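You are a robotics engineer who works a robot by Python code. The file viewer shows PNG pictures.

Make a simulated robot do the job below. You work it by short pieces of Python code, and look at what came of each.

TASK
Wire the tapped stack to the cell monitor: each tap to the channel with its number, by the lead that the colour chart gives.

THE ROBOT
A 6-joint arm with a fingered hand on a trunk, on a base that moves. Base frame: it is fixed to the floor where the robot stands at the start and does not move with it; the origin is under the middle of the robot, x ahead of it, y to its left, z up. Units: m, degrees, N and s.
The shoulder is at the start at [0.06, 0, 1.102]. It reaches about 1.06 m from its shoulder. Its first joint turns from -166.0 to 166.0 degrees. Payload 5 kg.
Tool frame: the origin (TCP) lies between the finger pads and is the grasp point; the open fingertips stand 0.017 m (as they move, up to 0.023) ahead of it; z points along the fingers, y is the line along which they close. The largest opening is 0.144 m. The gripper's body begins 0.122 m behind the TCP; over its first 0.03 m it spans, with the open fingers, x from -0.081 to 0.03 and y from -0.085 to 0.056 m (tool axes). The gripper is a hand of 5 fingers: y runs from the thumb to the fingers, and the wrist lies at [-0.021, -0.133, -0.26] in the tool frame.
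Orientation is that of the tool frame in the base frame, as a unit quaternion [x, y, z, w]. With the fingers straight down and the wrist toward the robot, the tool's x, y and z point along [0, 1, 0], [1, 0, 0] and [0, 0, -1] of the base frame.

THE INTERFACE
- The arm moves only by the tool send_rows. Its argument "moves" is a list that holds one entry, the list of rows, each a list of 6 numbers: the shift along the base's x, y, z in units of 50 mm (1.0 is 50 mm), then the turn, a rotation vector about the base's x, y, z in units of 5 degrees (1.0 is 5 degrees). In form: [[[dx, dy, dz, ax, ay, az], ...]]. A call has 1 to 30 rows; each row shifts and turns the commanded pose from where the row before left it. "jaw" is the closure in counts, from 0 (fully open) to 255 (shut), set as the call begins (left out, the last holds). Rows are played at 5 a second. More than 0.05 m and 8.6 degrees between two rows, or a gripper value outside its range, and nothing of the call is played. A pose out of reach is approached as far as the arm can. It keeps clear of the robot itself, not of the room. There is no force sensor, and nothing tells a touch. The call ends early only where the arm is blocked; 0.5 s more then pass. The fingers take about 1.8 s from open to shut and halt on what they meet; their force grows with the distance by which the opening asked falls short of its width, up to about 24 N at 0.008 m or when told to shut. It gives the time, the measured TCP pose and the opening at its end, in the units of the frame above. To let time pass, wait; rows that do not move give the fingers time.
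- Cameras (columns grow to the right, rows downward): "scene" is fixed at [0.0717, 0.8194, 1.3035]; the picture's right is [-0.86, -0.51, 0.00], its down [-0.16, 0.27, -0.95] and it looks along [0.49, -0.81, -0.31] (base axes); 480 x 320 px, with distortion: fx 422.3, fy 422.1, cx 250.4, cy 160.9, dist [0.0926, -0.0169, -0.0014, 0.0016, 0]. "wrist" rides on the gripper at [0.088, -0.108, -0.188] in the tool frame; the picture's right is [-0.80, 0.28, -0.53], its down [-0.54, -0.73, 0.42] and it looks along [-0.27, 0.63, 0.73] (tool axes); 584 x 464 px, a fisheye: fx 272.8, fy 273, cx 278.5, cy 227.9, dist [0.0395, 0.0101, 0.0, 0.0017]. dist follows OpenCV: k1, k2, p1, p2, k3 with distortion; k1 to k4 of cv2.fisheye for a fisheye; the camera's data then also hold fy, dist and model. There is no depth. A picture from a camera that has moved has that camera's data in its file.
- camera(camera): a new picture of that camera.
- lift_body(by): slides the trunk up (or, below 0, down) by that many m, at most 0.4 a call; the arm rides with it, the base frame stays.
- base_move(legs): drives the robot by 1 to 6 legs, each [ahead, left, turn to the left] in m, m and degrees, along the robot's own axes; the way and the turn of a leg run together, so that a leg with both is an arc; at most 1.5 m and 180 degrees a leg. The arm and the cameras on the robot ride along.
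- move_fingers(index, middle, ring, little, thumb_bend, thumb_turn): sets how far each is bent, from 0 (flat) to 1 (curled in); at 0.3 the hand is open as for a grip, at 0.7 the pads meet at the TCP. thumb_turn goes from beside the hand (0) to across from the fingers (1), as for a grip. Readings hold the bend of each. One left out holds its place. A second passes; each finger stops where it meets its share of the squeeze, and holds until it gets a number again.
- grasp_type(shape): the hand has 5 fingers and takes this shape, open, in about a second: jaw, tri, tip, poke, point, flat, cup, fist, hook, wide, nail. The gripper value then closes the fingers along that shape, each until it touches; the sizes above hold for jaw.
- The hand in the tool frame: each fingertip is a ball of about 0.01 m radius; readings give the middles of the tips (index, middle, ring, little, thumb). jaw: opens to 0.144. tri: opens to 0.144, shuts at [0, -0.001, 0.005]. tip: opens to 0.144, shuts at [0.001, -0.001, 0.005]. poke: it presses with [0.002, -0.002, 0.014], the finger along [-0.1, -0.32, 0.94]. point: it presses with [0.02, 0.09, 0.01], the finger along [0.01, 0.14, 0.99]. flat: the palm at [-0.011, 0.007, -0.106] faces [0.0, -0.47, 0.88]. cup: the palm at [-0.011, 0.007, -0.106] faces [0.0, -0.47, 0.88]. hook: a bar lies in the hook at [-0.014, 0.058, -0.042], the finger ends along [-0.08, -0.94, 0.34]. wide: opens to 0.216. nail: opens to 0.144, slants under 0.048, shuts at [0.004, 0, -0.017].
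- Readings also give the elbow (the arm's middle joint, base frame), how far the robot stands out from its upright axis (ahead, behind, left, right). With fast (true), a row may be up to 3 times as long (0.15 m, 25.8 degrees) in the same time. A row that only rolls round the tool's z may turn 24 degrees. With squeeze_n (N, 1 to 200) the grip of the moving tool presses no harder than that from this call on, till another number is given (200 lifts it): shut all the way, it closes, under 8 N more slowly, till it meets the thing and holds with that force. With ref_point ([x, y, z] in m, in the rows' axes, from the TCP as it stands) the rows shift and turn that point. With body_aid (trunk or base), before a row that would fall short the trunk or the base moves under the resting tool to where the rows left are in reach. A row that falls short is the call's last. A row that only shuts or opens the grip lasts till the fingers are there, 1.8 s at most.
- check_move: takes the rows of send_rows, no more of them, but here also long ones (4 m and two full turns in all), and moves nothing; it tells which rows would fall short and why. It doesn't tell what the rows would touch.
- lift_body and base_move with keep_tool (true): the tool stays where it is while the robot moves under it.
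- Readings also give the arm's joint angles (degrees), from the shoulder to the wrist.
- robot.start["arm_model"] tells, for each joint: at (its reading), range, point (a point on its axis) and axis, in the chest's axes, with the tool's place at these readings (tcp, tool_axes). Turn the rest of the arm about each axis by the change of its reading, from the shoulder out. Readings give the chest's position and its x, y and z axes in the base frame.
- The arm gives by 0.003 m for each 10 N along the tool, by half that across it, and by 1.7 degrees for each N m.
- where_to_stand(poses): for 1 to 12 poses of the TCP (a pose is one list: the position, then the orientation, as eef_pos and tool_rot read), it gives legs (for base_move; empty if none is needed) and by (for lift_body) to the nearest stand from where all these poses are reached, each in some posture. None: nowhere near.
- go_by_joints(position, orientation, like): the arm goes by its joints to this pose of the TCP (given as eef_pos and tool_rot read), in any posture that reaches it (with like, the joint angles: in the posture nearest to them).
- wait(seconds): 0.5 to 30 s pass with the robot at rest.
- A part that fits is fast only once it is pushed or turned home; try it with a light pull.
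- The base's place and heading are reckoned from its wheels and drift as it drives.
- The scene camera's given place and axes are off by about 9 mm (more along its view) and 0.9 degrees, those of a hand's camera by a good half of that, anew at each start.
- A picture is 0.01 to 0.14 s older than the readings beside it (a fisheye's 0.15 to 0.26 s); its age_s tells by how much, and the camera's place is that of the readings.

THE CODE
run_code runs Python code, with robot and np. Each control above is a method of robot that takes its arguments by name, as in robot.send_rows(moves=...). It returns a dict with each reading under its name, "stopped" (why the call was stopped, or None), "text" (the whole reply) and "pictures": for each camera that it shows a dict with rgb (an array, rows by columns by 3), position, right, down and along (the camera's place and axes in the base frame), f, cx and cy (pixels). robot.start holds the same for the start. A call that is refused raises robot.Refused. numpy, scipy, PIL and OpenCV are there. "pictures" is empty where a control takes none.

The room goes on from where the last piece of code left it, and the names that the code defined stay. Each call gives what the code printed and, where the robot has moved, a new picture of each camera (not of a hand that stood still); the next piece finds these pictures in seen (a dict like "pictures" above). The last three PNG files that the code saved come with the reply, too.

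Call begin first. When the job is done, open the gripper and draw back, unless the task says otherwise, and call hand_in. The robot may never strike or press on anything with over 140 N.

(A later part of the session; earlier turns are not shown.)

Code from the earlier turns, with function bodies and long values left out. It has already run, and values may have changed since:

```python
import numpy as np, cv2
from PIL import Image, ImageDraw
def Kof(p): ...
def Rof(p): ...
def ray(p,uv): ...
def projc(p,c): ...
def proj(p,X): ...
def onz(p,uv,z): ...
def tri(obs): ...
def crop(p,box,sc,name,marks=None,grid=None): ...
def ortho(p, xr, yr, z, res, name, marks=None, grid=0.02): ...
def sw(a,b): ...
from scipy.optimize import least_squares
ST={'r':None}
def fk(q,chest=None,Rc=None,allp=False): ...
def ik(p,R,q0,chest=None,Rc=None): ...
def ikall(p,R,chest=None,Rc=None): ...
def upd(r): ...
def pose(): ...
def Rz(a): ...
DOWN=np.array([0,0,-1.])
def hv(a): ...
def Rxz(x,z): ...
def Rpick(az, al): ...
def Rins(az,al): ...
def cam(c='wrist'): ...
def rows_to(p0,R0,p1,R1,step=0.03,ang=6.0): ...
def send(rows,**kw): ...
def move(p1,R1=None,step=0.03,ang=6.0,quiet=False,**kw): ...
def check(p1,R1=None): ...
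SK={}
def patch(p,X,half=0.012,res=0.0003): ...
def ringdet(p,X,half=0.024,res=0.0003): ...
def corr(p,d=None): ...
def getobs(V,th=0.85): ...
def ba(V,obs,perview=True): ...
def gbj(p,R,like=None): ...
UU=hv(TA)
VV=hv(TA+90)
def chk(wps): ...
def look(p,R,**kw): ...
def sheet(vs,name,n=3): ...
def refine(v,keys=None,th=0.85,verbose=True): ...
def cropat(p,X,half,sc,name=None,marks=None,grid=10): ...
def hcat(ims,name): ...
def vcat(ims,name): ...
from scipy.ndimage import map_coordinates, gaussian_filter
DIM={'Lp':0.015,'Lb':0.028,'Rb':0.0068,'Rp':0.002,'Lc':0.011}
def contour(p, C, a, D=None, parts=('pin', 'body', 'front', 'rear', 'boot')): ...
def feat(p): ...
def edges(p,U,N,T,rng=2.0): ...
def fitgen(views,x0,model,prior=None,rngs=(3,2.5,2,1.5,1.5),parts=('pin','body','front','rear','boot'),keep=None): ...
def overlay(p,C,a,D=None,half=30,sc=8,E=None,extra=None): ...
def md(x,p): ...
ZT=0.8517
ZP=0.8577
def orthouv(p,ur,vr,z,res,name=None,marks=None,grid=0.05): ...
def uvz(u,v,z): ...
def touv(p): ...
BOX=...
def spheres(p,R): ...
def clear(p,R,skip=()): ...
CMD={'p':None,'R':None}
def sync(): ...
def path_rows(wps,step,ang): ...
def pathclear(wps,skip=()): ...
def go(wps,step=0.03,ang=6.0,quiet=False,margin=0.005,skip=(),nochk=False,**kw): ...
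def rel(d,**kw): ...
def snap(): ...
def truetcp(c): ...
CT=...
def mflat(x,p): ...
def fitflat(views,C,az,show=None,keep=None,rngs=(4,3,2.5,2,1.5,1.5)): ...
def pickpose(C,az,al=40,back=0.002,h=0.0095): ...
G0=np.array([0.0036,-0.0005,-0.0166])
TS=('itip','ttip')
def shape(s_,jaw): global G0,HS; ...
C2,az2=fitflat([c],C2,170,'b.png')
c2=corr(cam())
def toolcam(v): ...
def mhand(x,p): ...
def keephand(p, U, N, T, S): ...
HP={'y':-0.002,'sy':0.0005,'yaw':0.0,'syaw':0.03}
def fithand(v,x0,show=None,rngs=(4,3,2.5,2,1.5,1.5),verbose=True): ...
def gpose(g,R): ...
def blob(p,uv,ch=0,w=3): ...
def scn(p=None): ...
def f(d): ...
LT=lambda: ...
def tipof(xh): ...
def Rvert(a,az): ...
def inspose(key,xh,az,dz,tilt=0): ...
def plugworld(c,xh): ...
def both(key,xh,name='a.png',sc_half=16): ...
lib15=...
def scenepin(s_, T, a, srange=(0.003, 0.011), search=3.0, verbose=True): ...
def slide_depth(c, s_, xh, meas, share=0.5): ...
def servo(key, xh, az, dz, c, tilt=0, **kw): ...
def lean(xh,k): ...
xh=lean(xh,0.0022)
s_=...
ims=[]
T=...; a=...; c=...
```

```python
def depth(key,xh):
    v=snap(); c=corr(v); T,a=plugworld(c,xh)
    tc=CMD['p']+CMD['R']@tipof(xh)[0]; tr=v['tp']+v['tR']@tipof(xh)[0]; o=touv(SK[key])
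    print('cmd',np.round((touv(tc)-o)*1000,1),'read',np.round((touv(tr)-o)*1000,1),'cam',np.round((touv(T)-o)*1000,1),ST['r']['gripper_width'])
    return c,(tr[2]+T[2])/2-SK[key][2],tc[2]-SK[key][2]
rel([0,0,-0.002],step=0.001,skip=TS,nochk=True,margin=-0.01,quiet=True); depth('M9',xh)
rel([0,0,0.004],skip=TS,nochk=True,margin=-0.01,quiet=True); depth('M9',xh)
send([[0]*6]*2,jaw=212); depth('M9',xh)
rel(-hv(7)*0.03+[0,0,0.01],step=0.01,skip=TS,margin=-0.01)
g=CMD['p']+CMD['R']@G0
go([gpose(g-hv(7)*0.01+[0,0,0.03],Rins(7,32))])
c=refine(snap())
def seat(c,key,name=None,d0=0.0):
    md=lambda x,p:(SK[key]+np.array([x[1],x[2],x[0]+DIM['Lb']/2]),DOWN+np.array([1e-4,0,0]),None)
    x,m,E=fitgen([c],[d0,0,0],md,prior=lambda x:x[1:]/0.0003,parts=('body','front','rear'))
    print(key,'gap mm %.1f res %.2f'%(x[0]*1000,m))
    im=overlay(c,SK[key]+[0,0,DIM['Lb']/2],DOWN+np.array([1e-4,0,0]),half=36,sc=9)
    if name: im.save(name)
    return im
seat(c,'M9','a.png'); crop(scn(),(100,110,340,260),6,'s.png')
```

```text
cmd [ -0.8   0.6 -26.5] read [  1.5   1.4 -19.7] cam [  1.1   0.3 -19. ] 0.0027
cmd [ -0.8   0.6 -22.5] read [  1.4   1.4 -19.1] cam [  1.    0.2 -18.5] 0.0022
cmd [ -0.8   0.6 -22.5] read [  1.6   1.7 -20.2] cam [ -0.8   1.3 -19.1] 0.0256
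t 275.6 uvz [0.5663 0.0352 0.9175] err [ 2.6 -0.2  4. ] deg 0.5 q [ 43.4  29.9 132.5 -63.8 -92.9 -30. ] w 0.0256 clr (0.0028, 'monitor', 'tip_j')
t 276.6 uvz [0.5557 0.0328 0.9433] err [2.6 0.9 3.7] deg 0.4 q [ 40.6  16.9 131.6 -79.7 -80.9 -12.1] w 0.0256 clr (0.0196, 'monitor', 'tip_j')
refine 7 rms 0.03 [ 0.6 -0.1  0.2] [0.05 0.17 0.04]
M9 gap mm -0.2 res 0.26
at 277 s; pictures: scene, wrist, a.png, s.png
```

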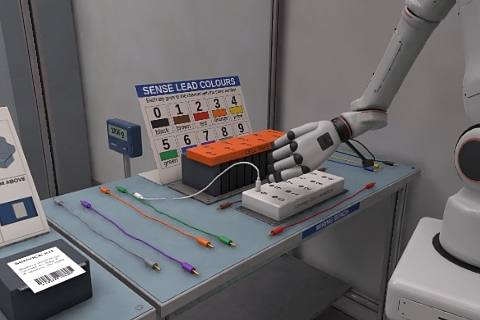

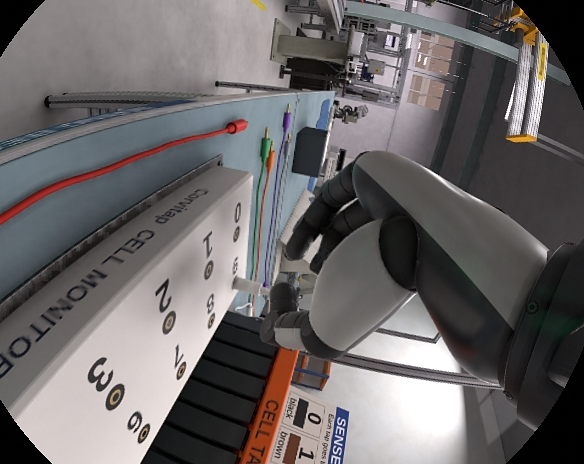

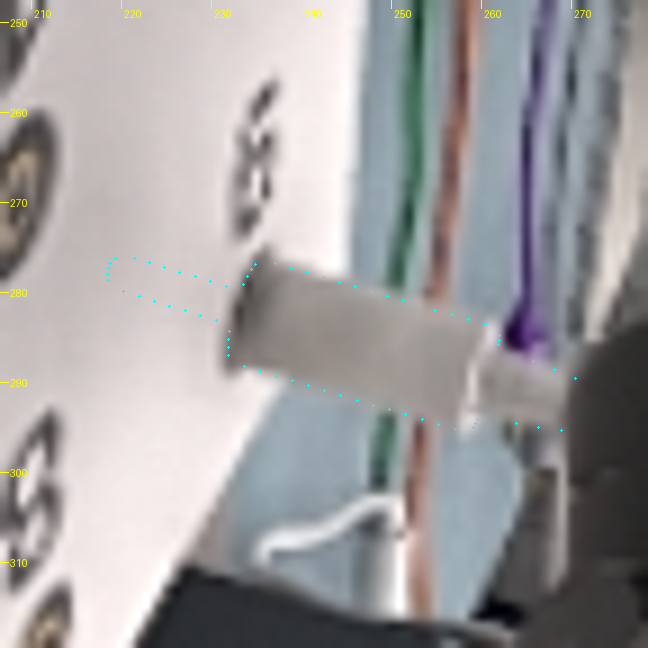

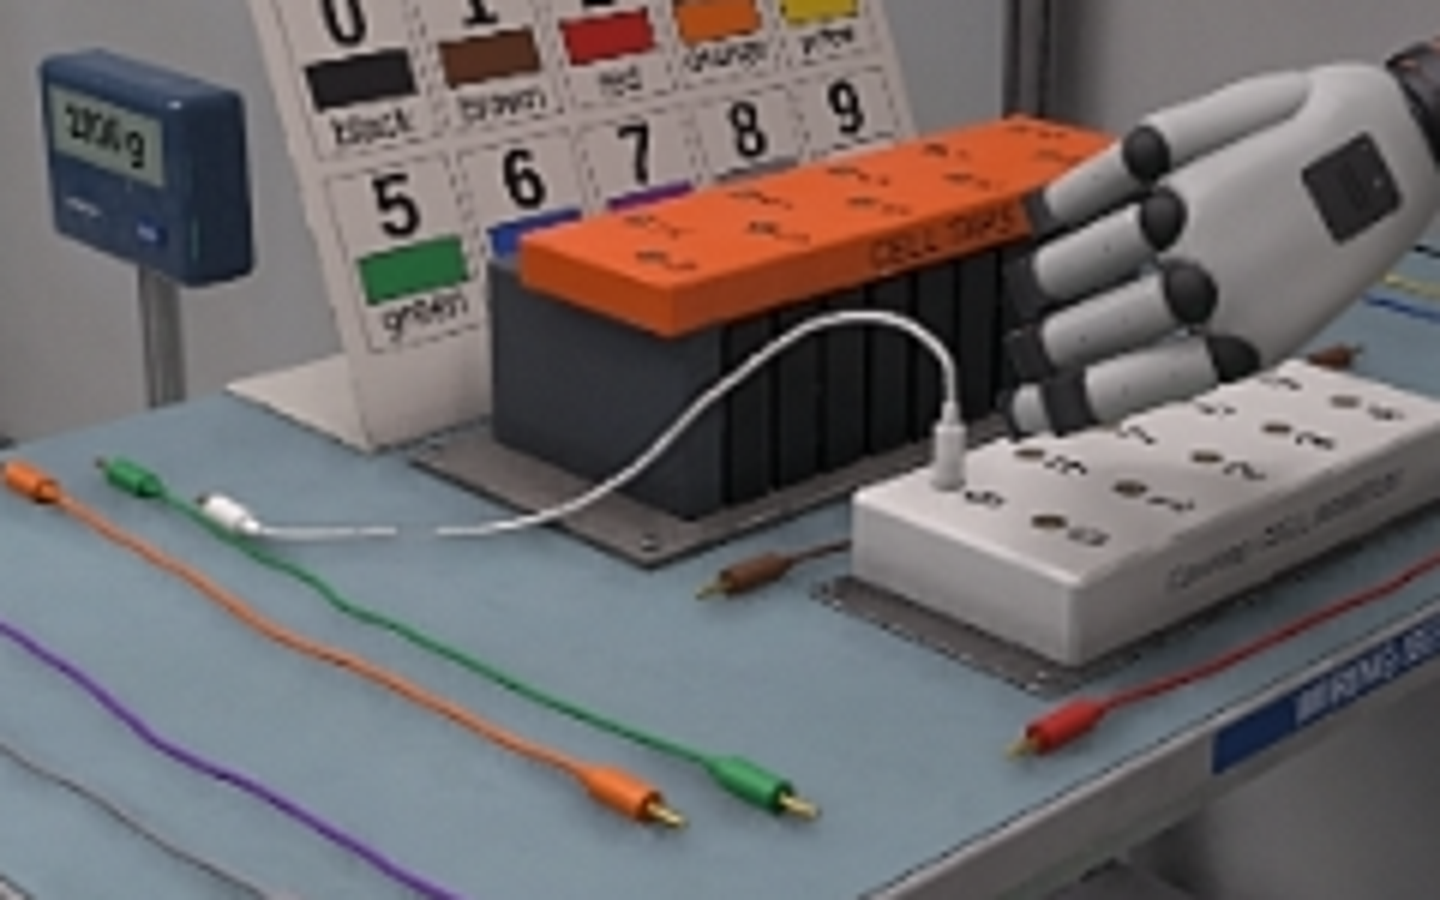

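```python
go([gpose(uvz(0.52,0.03,1.05),Rins(7,32))])
Ct=uvz(0.825,0.228,ZP)
pT,RT=gpose(Ct+[0,0,0.09]-hv(-13)*0.04,Rpick(-5,27))
print(np.round(ikall(pT,RT)))
for via in [[gpose(uvz(0.65,0.15,1.12),Rins(-50,40))],[gpose(uvz(0.65,0.15,1.12),Rins(-50,30)),gpose(uvz(0.72,0.2,1.1),Rins(-100,40))],[gpose(uvz(0.65,0.15,1.12),Rpick(77,20)),gpose(uvz(0.72,0.2,1.1),Rpick(30,35))]]:
    print(chk(via+[(pT,RT)]),pathclear(via+[(pT,RT)]))
```

```text
t 279.1 uvz [0.5375 0.0356 1.0465] err [ 2.5 -1.   2.2] deg 0.4 q [ 41.4   0.9 132.3 -83.1 -86.9   5.6] w 0.0256 clr (0.0561, 'monitor', 'itip')
[[-16.  46.   0.  72. -72.  75. 125.]
 [-16.  46.   0.  72. 150. -75. -14.]]
every row is in reach (0.0339, 'stack', 'lpip')
every row is in reach (0.0406, 'stack', 'ipip')
would fall short: row 4, 5, 6, 7 (row 4: joint 6 at its end (1 is at the shoulder); short by 0.008 m and 5.0 degrees; another posture of the arm reaches the last pose; with body_aid the robot looks for a place from which the rows are in reach) (0.0362, 'stack', 'lpip')
at 279 s; pictures: scene, wrist
```

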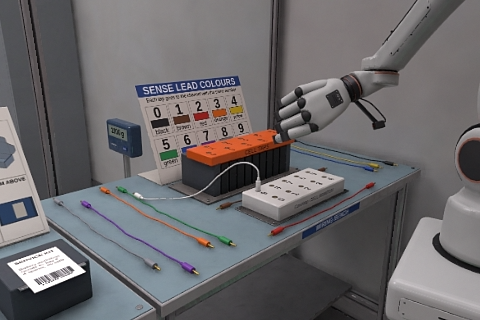

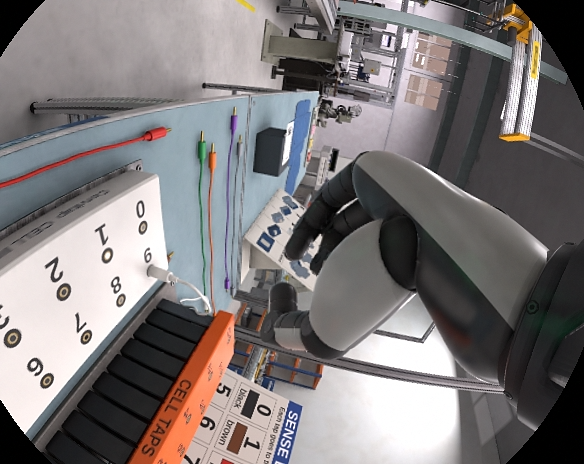

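```python
go([gpose(uvz(0.65,0.15,1.12),Rins(-50,30)),gpose(uvz(0.72,0.2,1.1),Rins(-100,40)),(pT,RT)])
c=refine(snap())
orthouv(c,(0.66,1.0),(0.05,0.4),ZP,0.0004,'a.png',grid=0.02)
t=toolcam(c2); C5,az5=fitflat([c2],C2,az2,keep=keephand); tp,tR=truetcp(c2); a5=tR.T@hv(az5); C5t=tR.T@(C5-tp)
print('first pick, on table at 5 N: C',C5t*1000,'alpha',np.degrees(np.arctan2(a5[2],a5[0])),'yaw',np.degrees(np.arcsin(a5[1])),'tip',(C5t+a5*LT())*1000)
```

```text
t 289.0 uvz [0.7926 0.2291 0.9331] err [3.4 0.3 1.8] deg 0.2 q [-16.3  46.4  71.8 150.7 -75.1 -14. ] w 0.0256 clr (0.0406, 'stack', 'ipip')
refine 8 rms 0.04 [ 0.5 -0.7  0.6] [ 0.1  -0.04  0.23]
flat fit uv [0.5094 0.1648 0.8577] az 175.4 med res 0.26
first pick, on table at 5 N: C [  3.7491  -2.9853 -13.6852] alpha 24.842949768870515 yaw -5.866668572248103 tip [31.688  -6.1489 -0.7502]
at 290 s; pictures: scene, wrist, a.png
```

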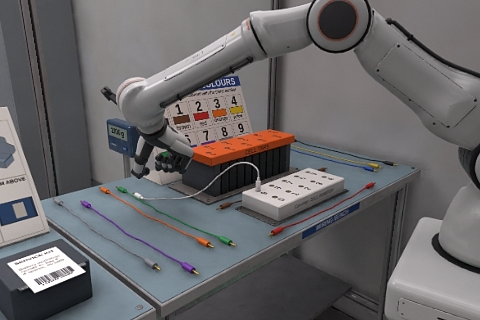

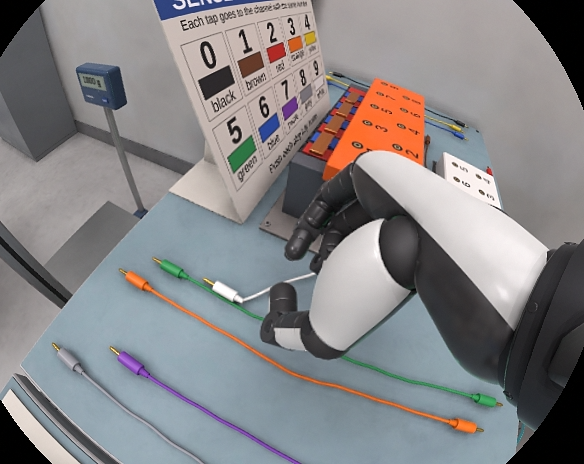

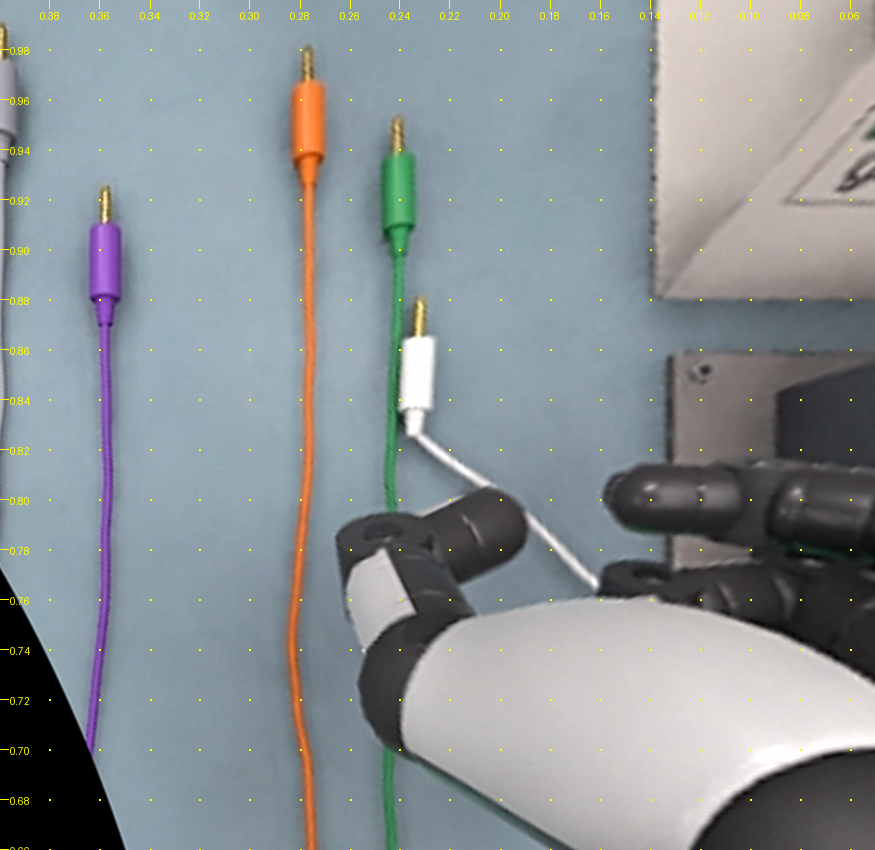

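```python
crop(c,(220,90,340,220),7,None).rotate(-52,Image.BICUBIC,expand=False).save('b.png')
lib16=r'''
def actual():
    v=snap(); c=corr(v); tp,tR=truetcp(c); return (tp+v['tp'])/2,tR,c
def hover(C,az,al,show='a.png',h=0.05,back=0.035,via=()):
    p,R=pickpose(C,az,al,h=0.012)
    go(list(via)+[(p+[0,0,h]-hv(az)*back,R)])
    c=refine(snap()); C,az=fitflat([c],C,az,show); return C,az,c
def straddle(C,az,al,h=0.016,back=0.002,yaw=0,side=0):
    p,R=pickpose(C,az+yaw,al,h=h,back=back); p=p+R[:,1]*side
    off=(truetcp(corr(cam()))[0]+pose()[0])/2-CMD['p']
    go([(p-off+[0,0,0.012],R)],step=0.015,skip=TS,quiet=True)
    tp,tR,c=actual(); off=tp-CMD['p']
    go([(p-off,R@tR.T@CMD['R'])],step=0.006,skip=TS,margin=0.002,quiet=True)
    tp,tR,c=actual(); g=tp+tR@G0
    print('straddle: G-plug along,side,height mm',np.round(np.array([(g-C)@hv(az),(g-C)@tR[:,1],g[2]-ZT])*1000,1)); return c,g
def settle(press=0.0015):
    tp,tR,c=actual(); h=(tp+tR@G0)[2]-ZT
    rel([0,0,-(h-0.0095+press)],step=0.003,skip=TS,margin=-0.006,quiet=True,nochk=True)
    tp,tR,c=actual(); print('G height %.1f -> %.1f'%(h*1000,((tp+tR@G0)[2]-ZT)*1000)); return c
'''
open('lib16.py','w').write(lib16); exec(lib16)
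Ct,azt=fitflat([c],uvz(0.851,0.233,ZP),-17)
c1,g=straddle(Ct,azt,27,h=0.0155)
rel(-VV*0.026,step=0.004,skip=TS,margin=0)
c2=corr(snap())
hcat([crop(c,(235,225,335,325),7,None,grid=10) for c in(c1,c2)],'a.png')
```

```text
flat fit uv [0.8498 0.2335 0.8577] az -16.0 med res 0.09
straddle: G-plug along,side,height mm [-1.8  0.1 14.8]
t 295.3 uvz [0.8532 0.2073 0.8523] err [2.8 1.  3.5] deg 0.2 q [-13.5  69.5  42.  158.5 -87.8  -9.3] w 0.0262 clr (0.0082, 'table', 'rpip')
at 296 s; pictures: scene, wrist, b.png, a.png
```

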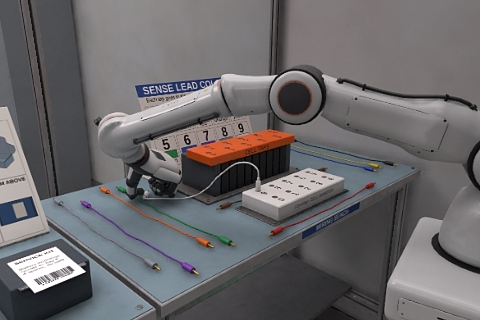

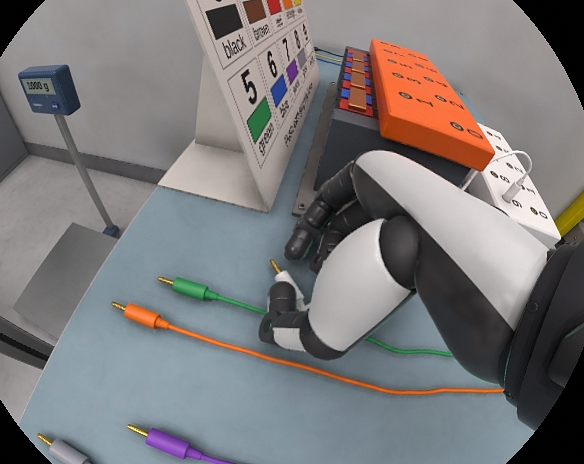

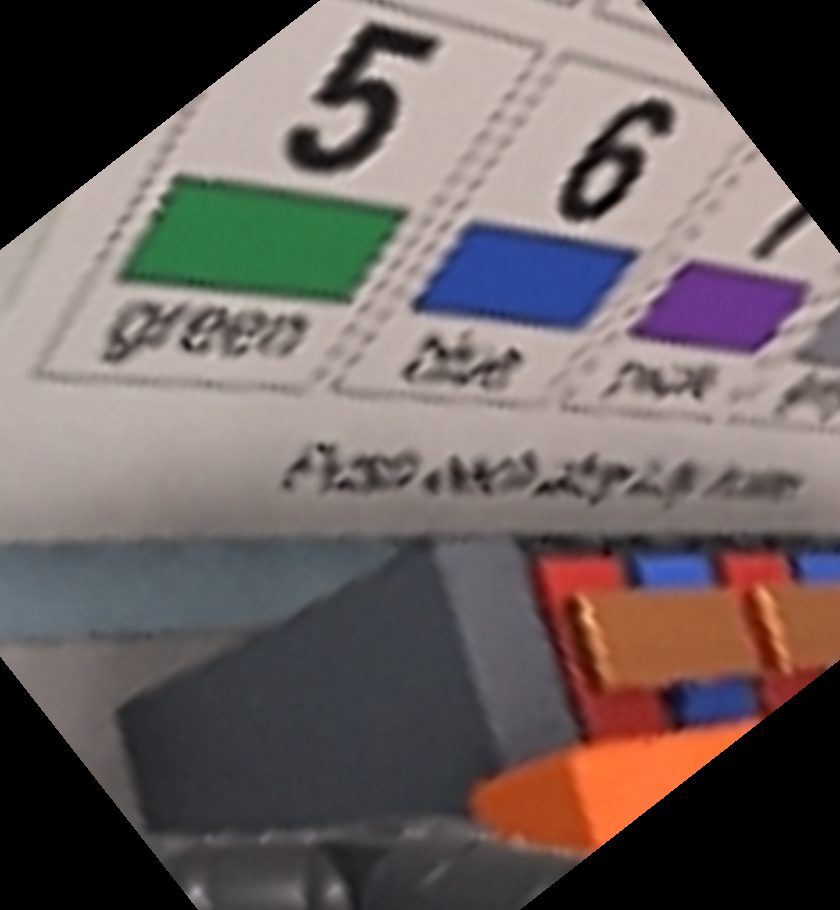

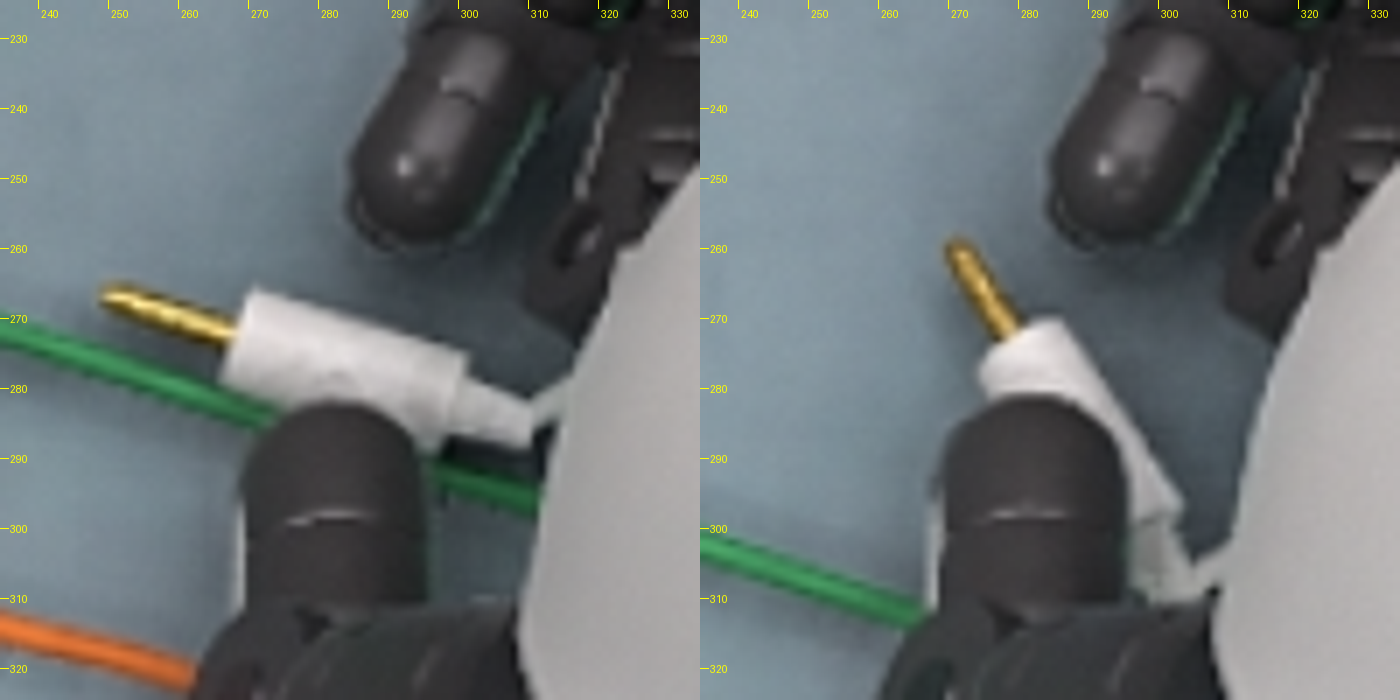

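```python
rel(-hv(azt)*0.007,step=0.004,skip=TS,margin=0)
c1=settle(0.0005)
r=send([[0]*6],jaw=255,squeeze_n=4); r=upd(robot.wait(seconds=1)); print(r['gripper_width'],r['fingertips'][0],r['fingertips'][4])
c2=corr(cam())
hcat([crop(c,(235,225,335,325),7,None,grid=10) for c in(c1,c2)],'a.png')
```

```text
t 296.7 uvz [0.8466 0.2074 0.8512] err [3.1 0.6 2.4] deg 0.1 q [-13.8  67.9  45.2 157.8 -86.8  -8.3] w 0.0262 clr (0.0082, 'table', 'rpip')
G height 16.2 -> 10.4
0.0155 [0.0047, 0.0151, -0.0177] [0.0042, -0.0188, -0.0185]
at 300 s; pictures: scene, wrist, a.png
```

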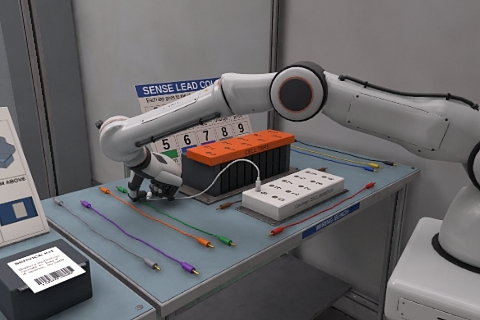

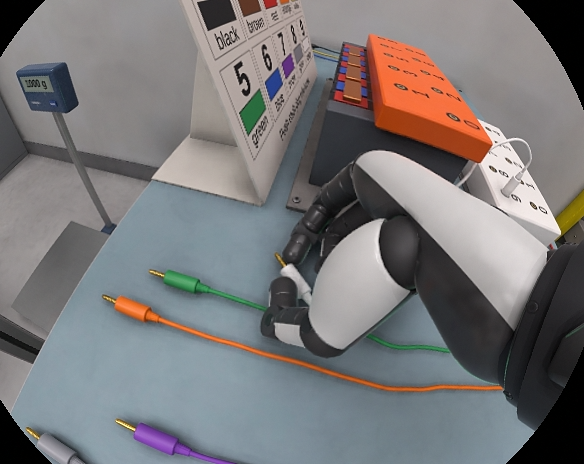

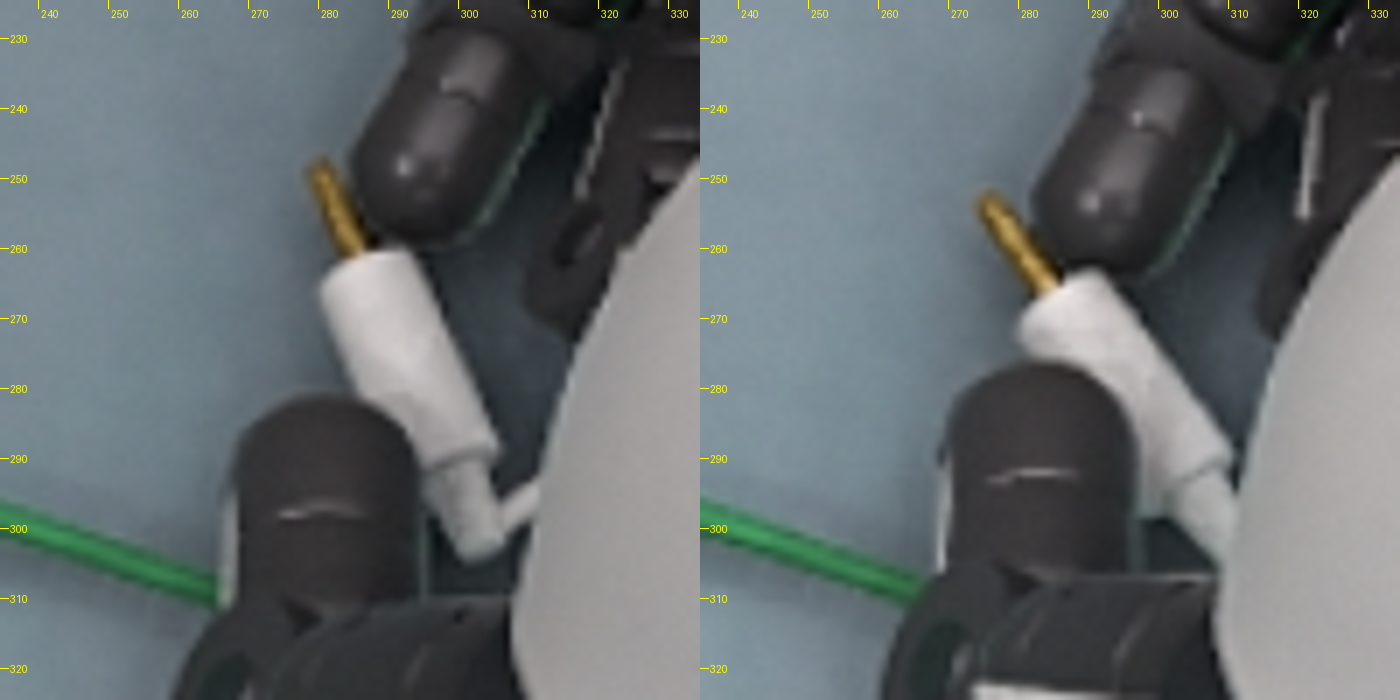

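```python
g=CMD['p']+CMD['R']@G0
go([gpose(g+[0,0,0.003],CMD['R'])],skip=TS,margin=-0.01,quiet=True)
go([gpose(g+[0,0,0.003]-VV*0.002+UU*0.012,Rz(45)@CMD['R'])],step=0.004,ang=3,skip=TS,margin=-0.005)
c1=corr(snap())
send([[0]*6]*2,jaw=208); c2=corr(snap())
rel([0,0,0.05],step=0.012,skip=TS,margin=-0.005)
rel(-hv(29)*0.035)
c=refine(snap())
hcat([crop(c_,(235,225,335,325),6,None,grid=10) for c_ in(c1,c2)]+[orthouv(c,(0.72,0.96),(0.1,0.34),ZP,0.0004,None,grid=0.02)],'a.png')
```

```text
Traceback (most recent call last):
  File "code45", line 4, in <module>
    go([gpose(g+[0,0,0.003]-VV*0.002+UU*0.012,Rz(45)@CMD['R'])],step=0.004,ang=3,skip=TS,margin=-0.005)
    ~~^^^^^^^^^^^^^^^^^^^^^^^^^^^^^^^^^^^^^^^^^^^^^^^^^^^^^^^^^^^^^^^^^^^^^^^^^^^^^^^^^^^^^^^^^^^^^^^^^
RuntimeError: clearance (-0.0175, 'stack', 'lmcp')
at 301 s; pictures: scene, wrist
```

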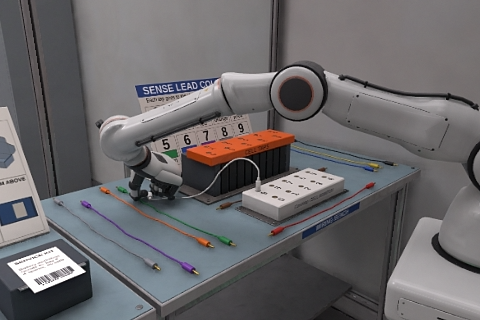

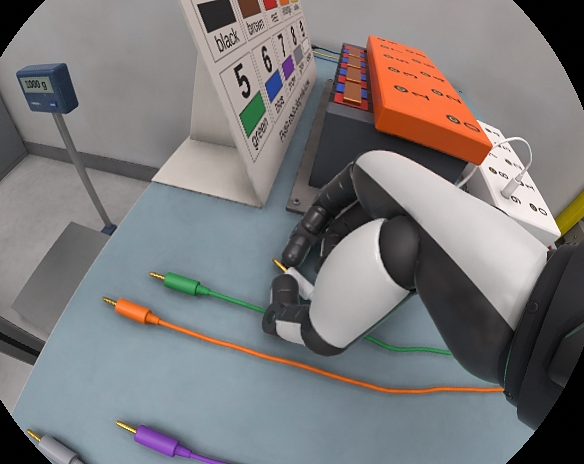

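```python
BOX['stack']=([0.698,-0.23,0.8],[0.832,0.094,0.96]); BOX['cover']=([0.694,-0.25,0.956],[0.802,0.113,0.978]); BOX['plate']=([0.677,-0.271,0.8],[0.86,0.132,0.857]); BOX['mflange']=([0.475,-0.236,0.8],[0.614,0.096,0.856])
for k in('chart1','chart2','chart3'): BOX[k][1][1]=0.14
c0=corr(snap())
go([gpose(g+[0,0,0.003]-VV*0.002+UU*0.012,Rz(20)@CMD['R'])],step=0.004,ang=3,skip=TS,margin=-0.005)
c1=corr(snap())
send([[0]*6]*2,jaw=208); c2=corr(snap())
rel([0,0,0.05],step=0.012,skip=TS,margin=-0.005)
rel(-hv(4)*0.035)
c=refine(snap())
hcat([crop(c_,(235,225,335,325),4,None,grid=10) for c_ in(c0,c1,c2)]+[orthouv(c,(0.72,0.96),(0.1,0.34),ZP,0.0004,None,grid=0.02)],'a.png')
```

```text
t 303.6 uvz [0.8586 0.2064 0.8465] err [3.  0.1 1.9] deg 0.5 q [-10.9  57.7  64.9 140.6 -60.2 -23.3] w 0.0084 clr (0.004, 'table', 'rpip')
t 307.9 uvz [0.8585 0.2069 0.8969] err [3.1 0.6 2.3] deg 0.5 q [-10.9  53.5  64.9 144.2 -63.2 -26.6] w 0.0266 clr (0.0082, 'chart1', 'ipip')
Traceback (most recent call last):
  File "code46", line 9, in <module>
    rel(-hv(4)*0.035)
    ~~~^^^^^^^^^^^^^^
RuntimeError: clearance (0.0027, 'cover', 'lmcp')
at 308 s; pictures: scene, wrist
```

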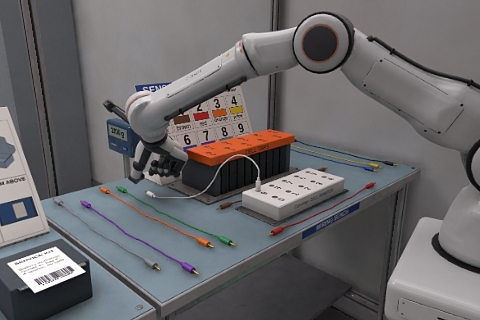

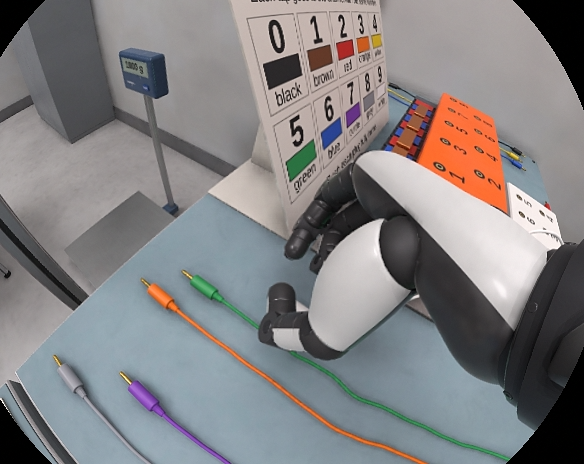

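```python
go([gpose(uvz(0.79,0.225,0.92),Rpick(-10,27))])
c=refine(snap())
hcat([crop(c_,(235,225,335,325),4,None,grid=10) for c_ in(c0,c1,c2)]+[orthouv(c,(0.72,0.96),(0.1,0.34),ZP,0.0004,None,grid=0.02)],'a.png')
```

```text
t 309.1 uvz [0.7957 0.2251 0.9059] err [1.4 0.1 2.3] deg 0.2 q [-16.4  51.6  66.8 153.  -79.4  -9.3] w 0.0266 clr (0.0236, 'cover', 'lmcp')
refine 7 rms 0.04 [ 1.3 -0.7  1. ] [ 0.03 -0.07  0.26]
at 310 s; pictures: scene, wrist, a.png
```

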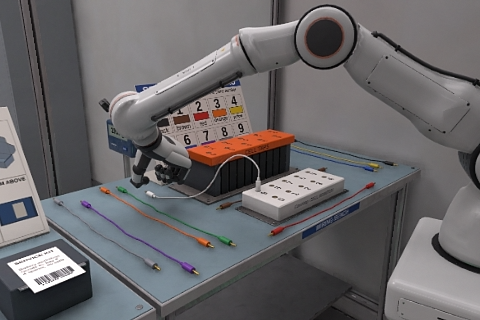

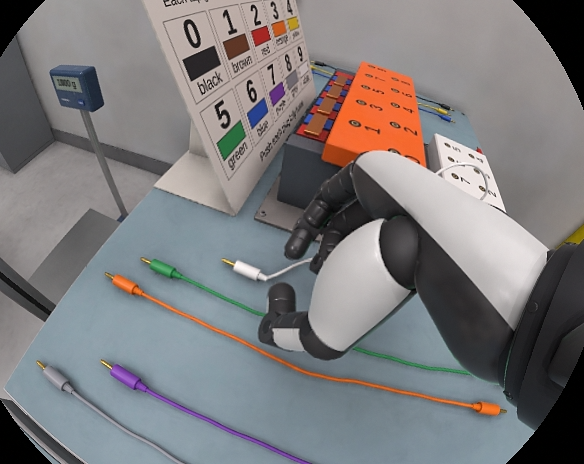

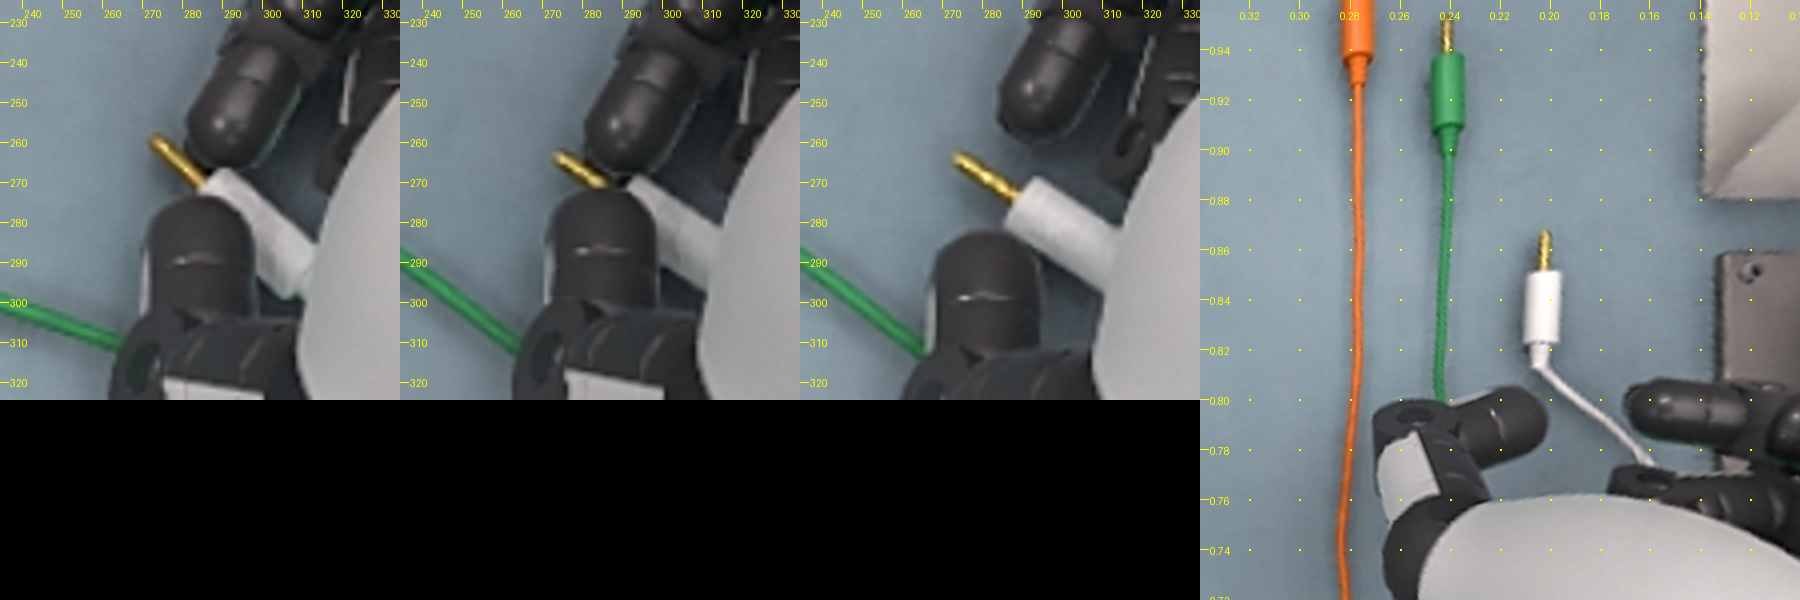

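```python
lib17=r'''
def grab(f=5):
    r=send([[0]*6],jaw=255,squeeze_n=f); r=upd(robot.wait(seconds=1)); print('closed',r['gripper_width'],r['fingertips'][0],r['fingertips'][4]); return corr(cam())
def ontable(c,C,az):
    tp,tR=truetcp(c); g=tp+tR@G0
    # take the nails' known standing height as the reference for the camera's height
    C5,az5=fitflat([c],C,az,keep=keephand); a5=tR.T@hv(az5); Ct=tR.T@(C5-tp)
    x=np.r_[Ct,np.arctan2(a5[2],a5[0]),np.arcsin(a5[1])]
    print('on table: G h %.1f C'%((g[2]-ZT)*1000),np.round(Ct*1000,1),'alpha %.1f yaw %.1f'%tuple(np.degrees(x[3:])),'tip',np.round(tipof(x)[0]*1000,1)); return x
def track(v,xr,show=None,verbose=True):
    # refit in the hand, keeping the side position and yaw of the reference (pivot and slide are free)
    HP.update(y=xr[1],sy=0.0001,yaw=xr[4],syaw=0.003)
    return fithand(v,xr,show,rngs=(2.5,2,1.5,1.5),verbose=verbose)
def hview(v,x,half=40,sc=6): return overlay(toolcam(v),*mhand(x,0),half=half,sc=sc)
'''
open('lib17.py','w').write(lib17); exec(lib17)
Ct,azt=fitflat([c],uvz(0.838,0.203,ZP),-14)
c1,g=straddle(Ct,azt,26,h=0.016,yaw=-4,side=0.002)
c1=settle()
c2=grab(6)
x0=ontable(c2,Ct,azt)
rel([0,0,0.02],step=0.006,skip=TS,margin=-0.01)
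c3=corr(snap()); x1=track(c3,x0)
hcat([hview(c1,x0),hview(c2,x0),hview(c3,x0)],'a.png')
```

```text
flat fit uv [0.8366 0.2033 0.8577] az -15.4 med res 0.08
straddle: G-plug along,side,height mm [-3.5  1.5 15.7]
G height 15.7 -> 9.7
closed 0.0062 [0.0053, 0.0113, -0.0153] [0.004, -0.0174, -0.0184]
flat fit uv [0.8377 0.2058 0.8577] az -14.5 med res 0.24
on table: G h 9.4 C [  4.7  -3.8 -12.2] alpha 26.2 yaw -5.2 tip [32.4 -6.6  1.4]
t 318.0 uvz [0.839  0.201  0.8631] err [ 3.4 -1.   2.6] deg 0.5 q [-13.7  68.3  42.4 161.9 -92.5  -6.4] w 0.0056 clr (0.0209, 'table', 'rpip')
hand fit C [  4.3  -3.8 -11.2] alpha 25.3 yaw -5.2 tip [32.2 -6.6  2. ] res 0.25
at 319 s; pictures: scene, wrist, a.png
```

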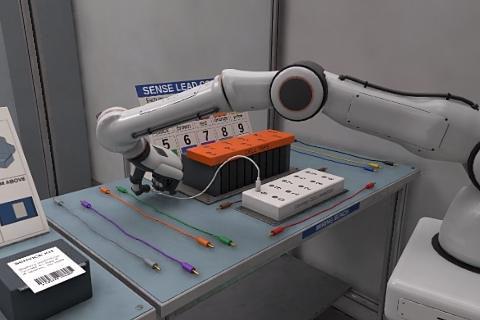

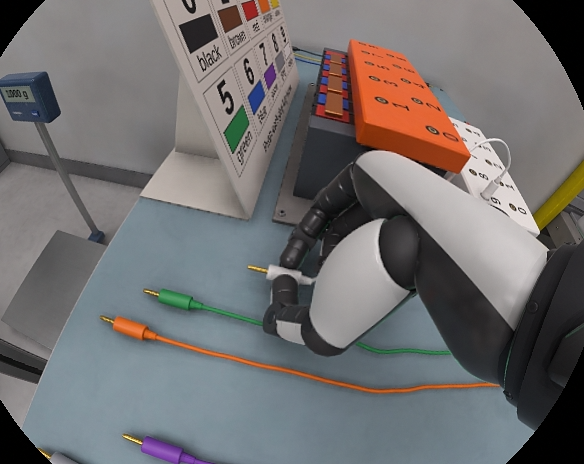

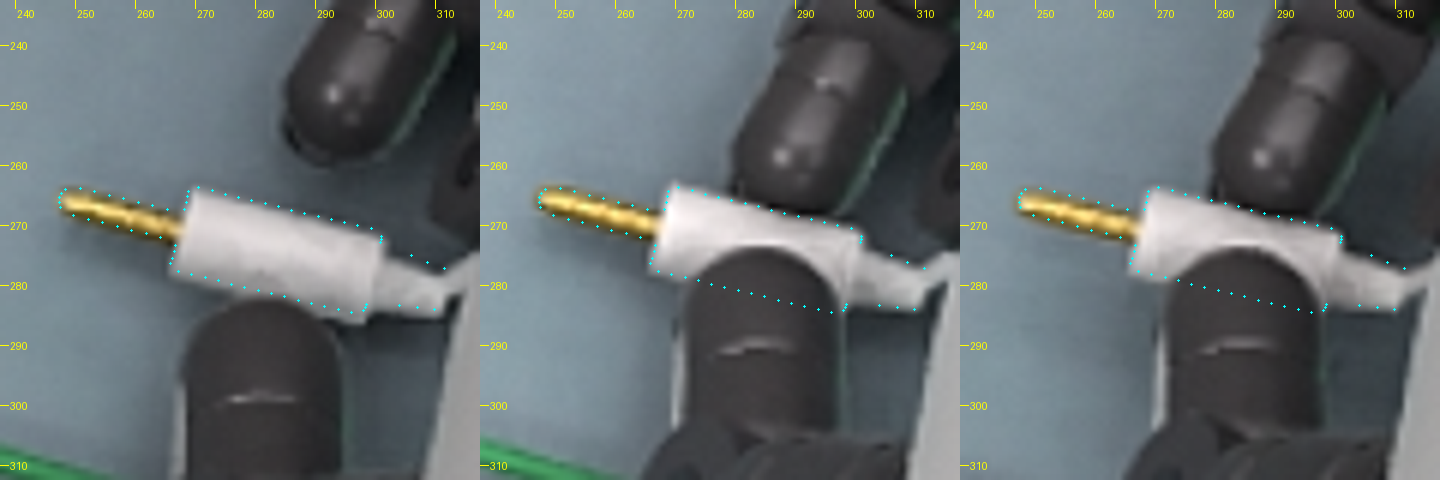

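```python
send([[0]*6],jaw=255,squeeze_n=9)
w1=[gpose(uvz(0.78,0.22,0.96),Rpick(-8,30)),gpose(uvz(0.68,0.2,1.12),Rins(-100,40)),gpose(uvz(0.56,0.10,1.2),Rins(-55,25))]
w2=[gpose(uvz(0.56,-0.02,1.2),Rins(-10,25)),gpose(uvz(0.68,-0.14,1.12),Rins(7,25))]
print(chk(w1+w2),pathclear(w1+w2,TS))
go(w1,step=0.015,ang=5,skip=TS); a_=scn(); v1=cam()
go(w2,step=0.015,ang=5); b_=scn()
c=refine(snap()); x2=track(c,x1)
hcat([crop(a_,(150,30,370,240),4,None),crop(b_,(150,30,370,240),4,None)],'s.png'); hcat([hview(v1,x1),hview(c,x1),hview(c,x2)],'a.png')
```

```text
would fall short: row 8, 9 (row 8: joint 6 at its end (1 is at the shoulder); short by 0.054 m and 23.0 degrees; another posture of the arm reaches the last pose; with body_aid the robot looks for a place from which the rows are in reach) (0.0247, 'cover', 'ipip')
t 329.4 uvz [0.5752 0.092  1.1985] err [3.  2.  2.3] deg 0.4 q [ -13.6  -23.6  135.3   98.6  -31.6 -146.4] w 0.0026 clr (0.0247, 'cover', 'ipip')
Traceback (most recent call last):
  File "code49", line 7, in <module>
    go(w2,step=0.015,ang=5); b_=scn()
    ~~^^^^^^^^^^^^^^^^^^^^^
RuntimeError: would fall short: row 1, 2, 3 (row 1: joint 6 at its end (1 is at the shoulder); short by 0.005 m and 2.0 degrees; another posture of the arm reaches the last pose; with body_aid the robot looks for a place from which the rows are in reach)
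at 329 s; pictures: scene, wrist
```

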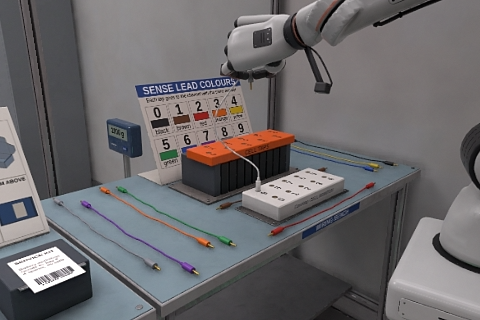

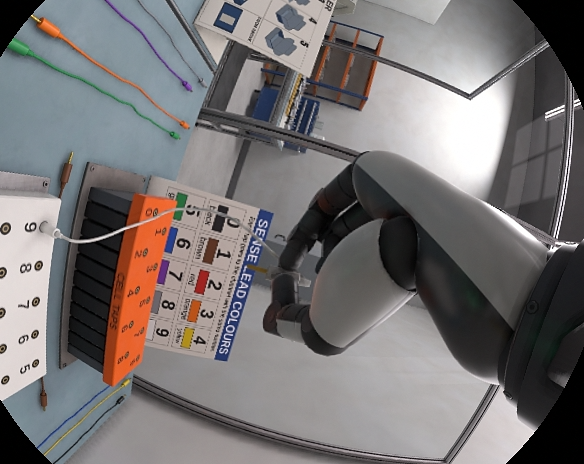

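```python
v1=snap(); x2=track(v1,x1); print(v1['tips'][0],v1['tips'][4],ST['r']['gripper_width'])
hcat([hview(v1,x1,sc=8),hview(v1,x2,sc=8)],'a.png')
for al in (10,0,-10):
    w2=[gpose(uvz(0.57,0.08,1.17),Rins(-60,al)),gpose(uvz(0.58,-0.0,1.17),Rins(-10,al)),gpose(uvz(0.68,-0.14,1.12),Rins(7,25))]
    print(al,chk(w2),pathclear(w2))
```

```text
hand fit C [ 4.2 -3.8 -9.5] alpha 21.7 yaw -5.2 tip [32.8 -6.6  1.9] res 0.18
[0.0051, 0.0104, -0.0146] [0.0029, -0.0158, -0.0169] 0.0026
10 would fall short: row 2, 3, 4 (row 2: joint 3 at its end (1 is at the shoulder); short by 0.022 m and 15.0 degrees; another posture of the arm reaches the last pose; with body_aid the robot looks for a place from which the rows are in reach) (0.133, 'cover', 'itip')
0 would fall short: row 2, 3, 4 (row 2: joint 3 at its end (1 is at the shoulder); short by 0.03 m and 22.0 degrees; another posture of the arm reaches the last pose; with body_aid the robot looks for a place from which the rows are in reach) (0.133, 'cover', 'itip')
-10 would fall short: row 2, 3, 4 (row 2: joint 3 at its end (1 is at the shoulder); short by 0.035 m and 25.0 degrees; another posture of the arm reaches the last pose; with body_aid the robot looks for a place from which the rows are in reach) (0.133, 'cover', 'itip')
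at 330 s; pictures: scene, wrist, a.png
```

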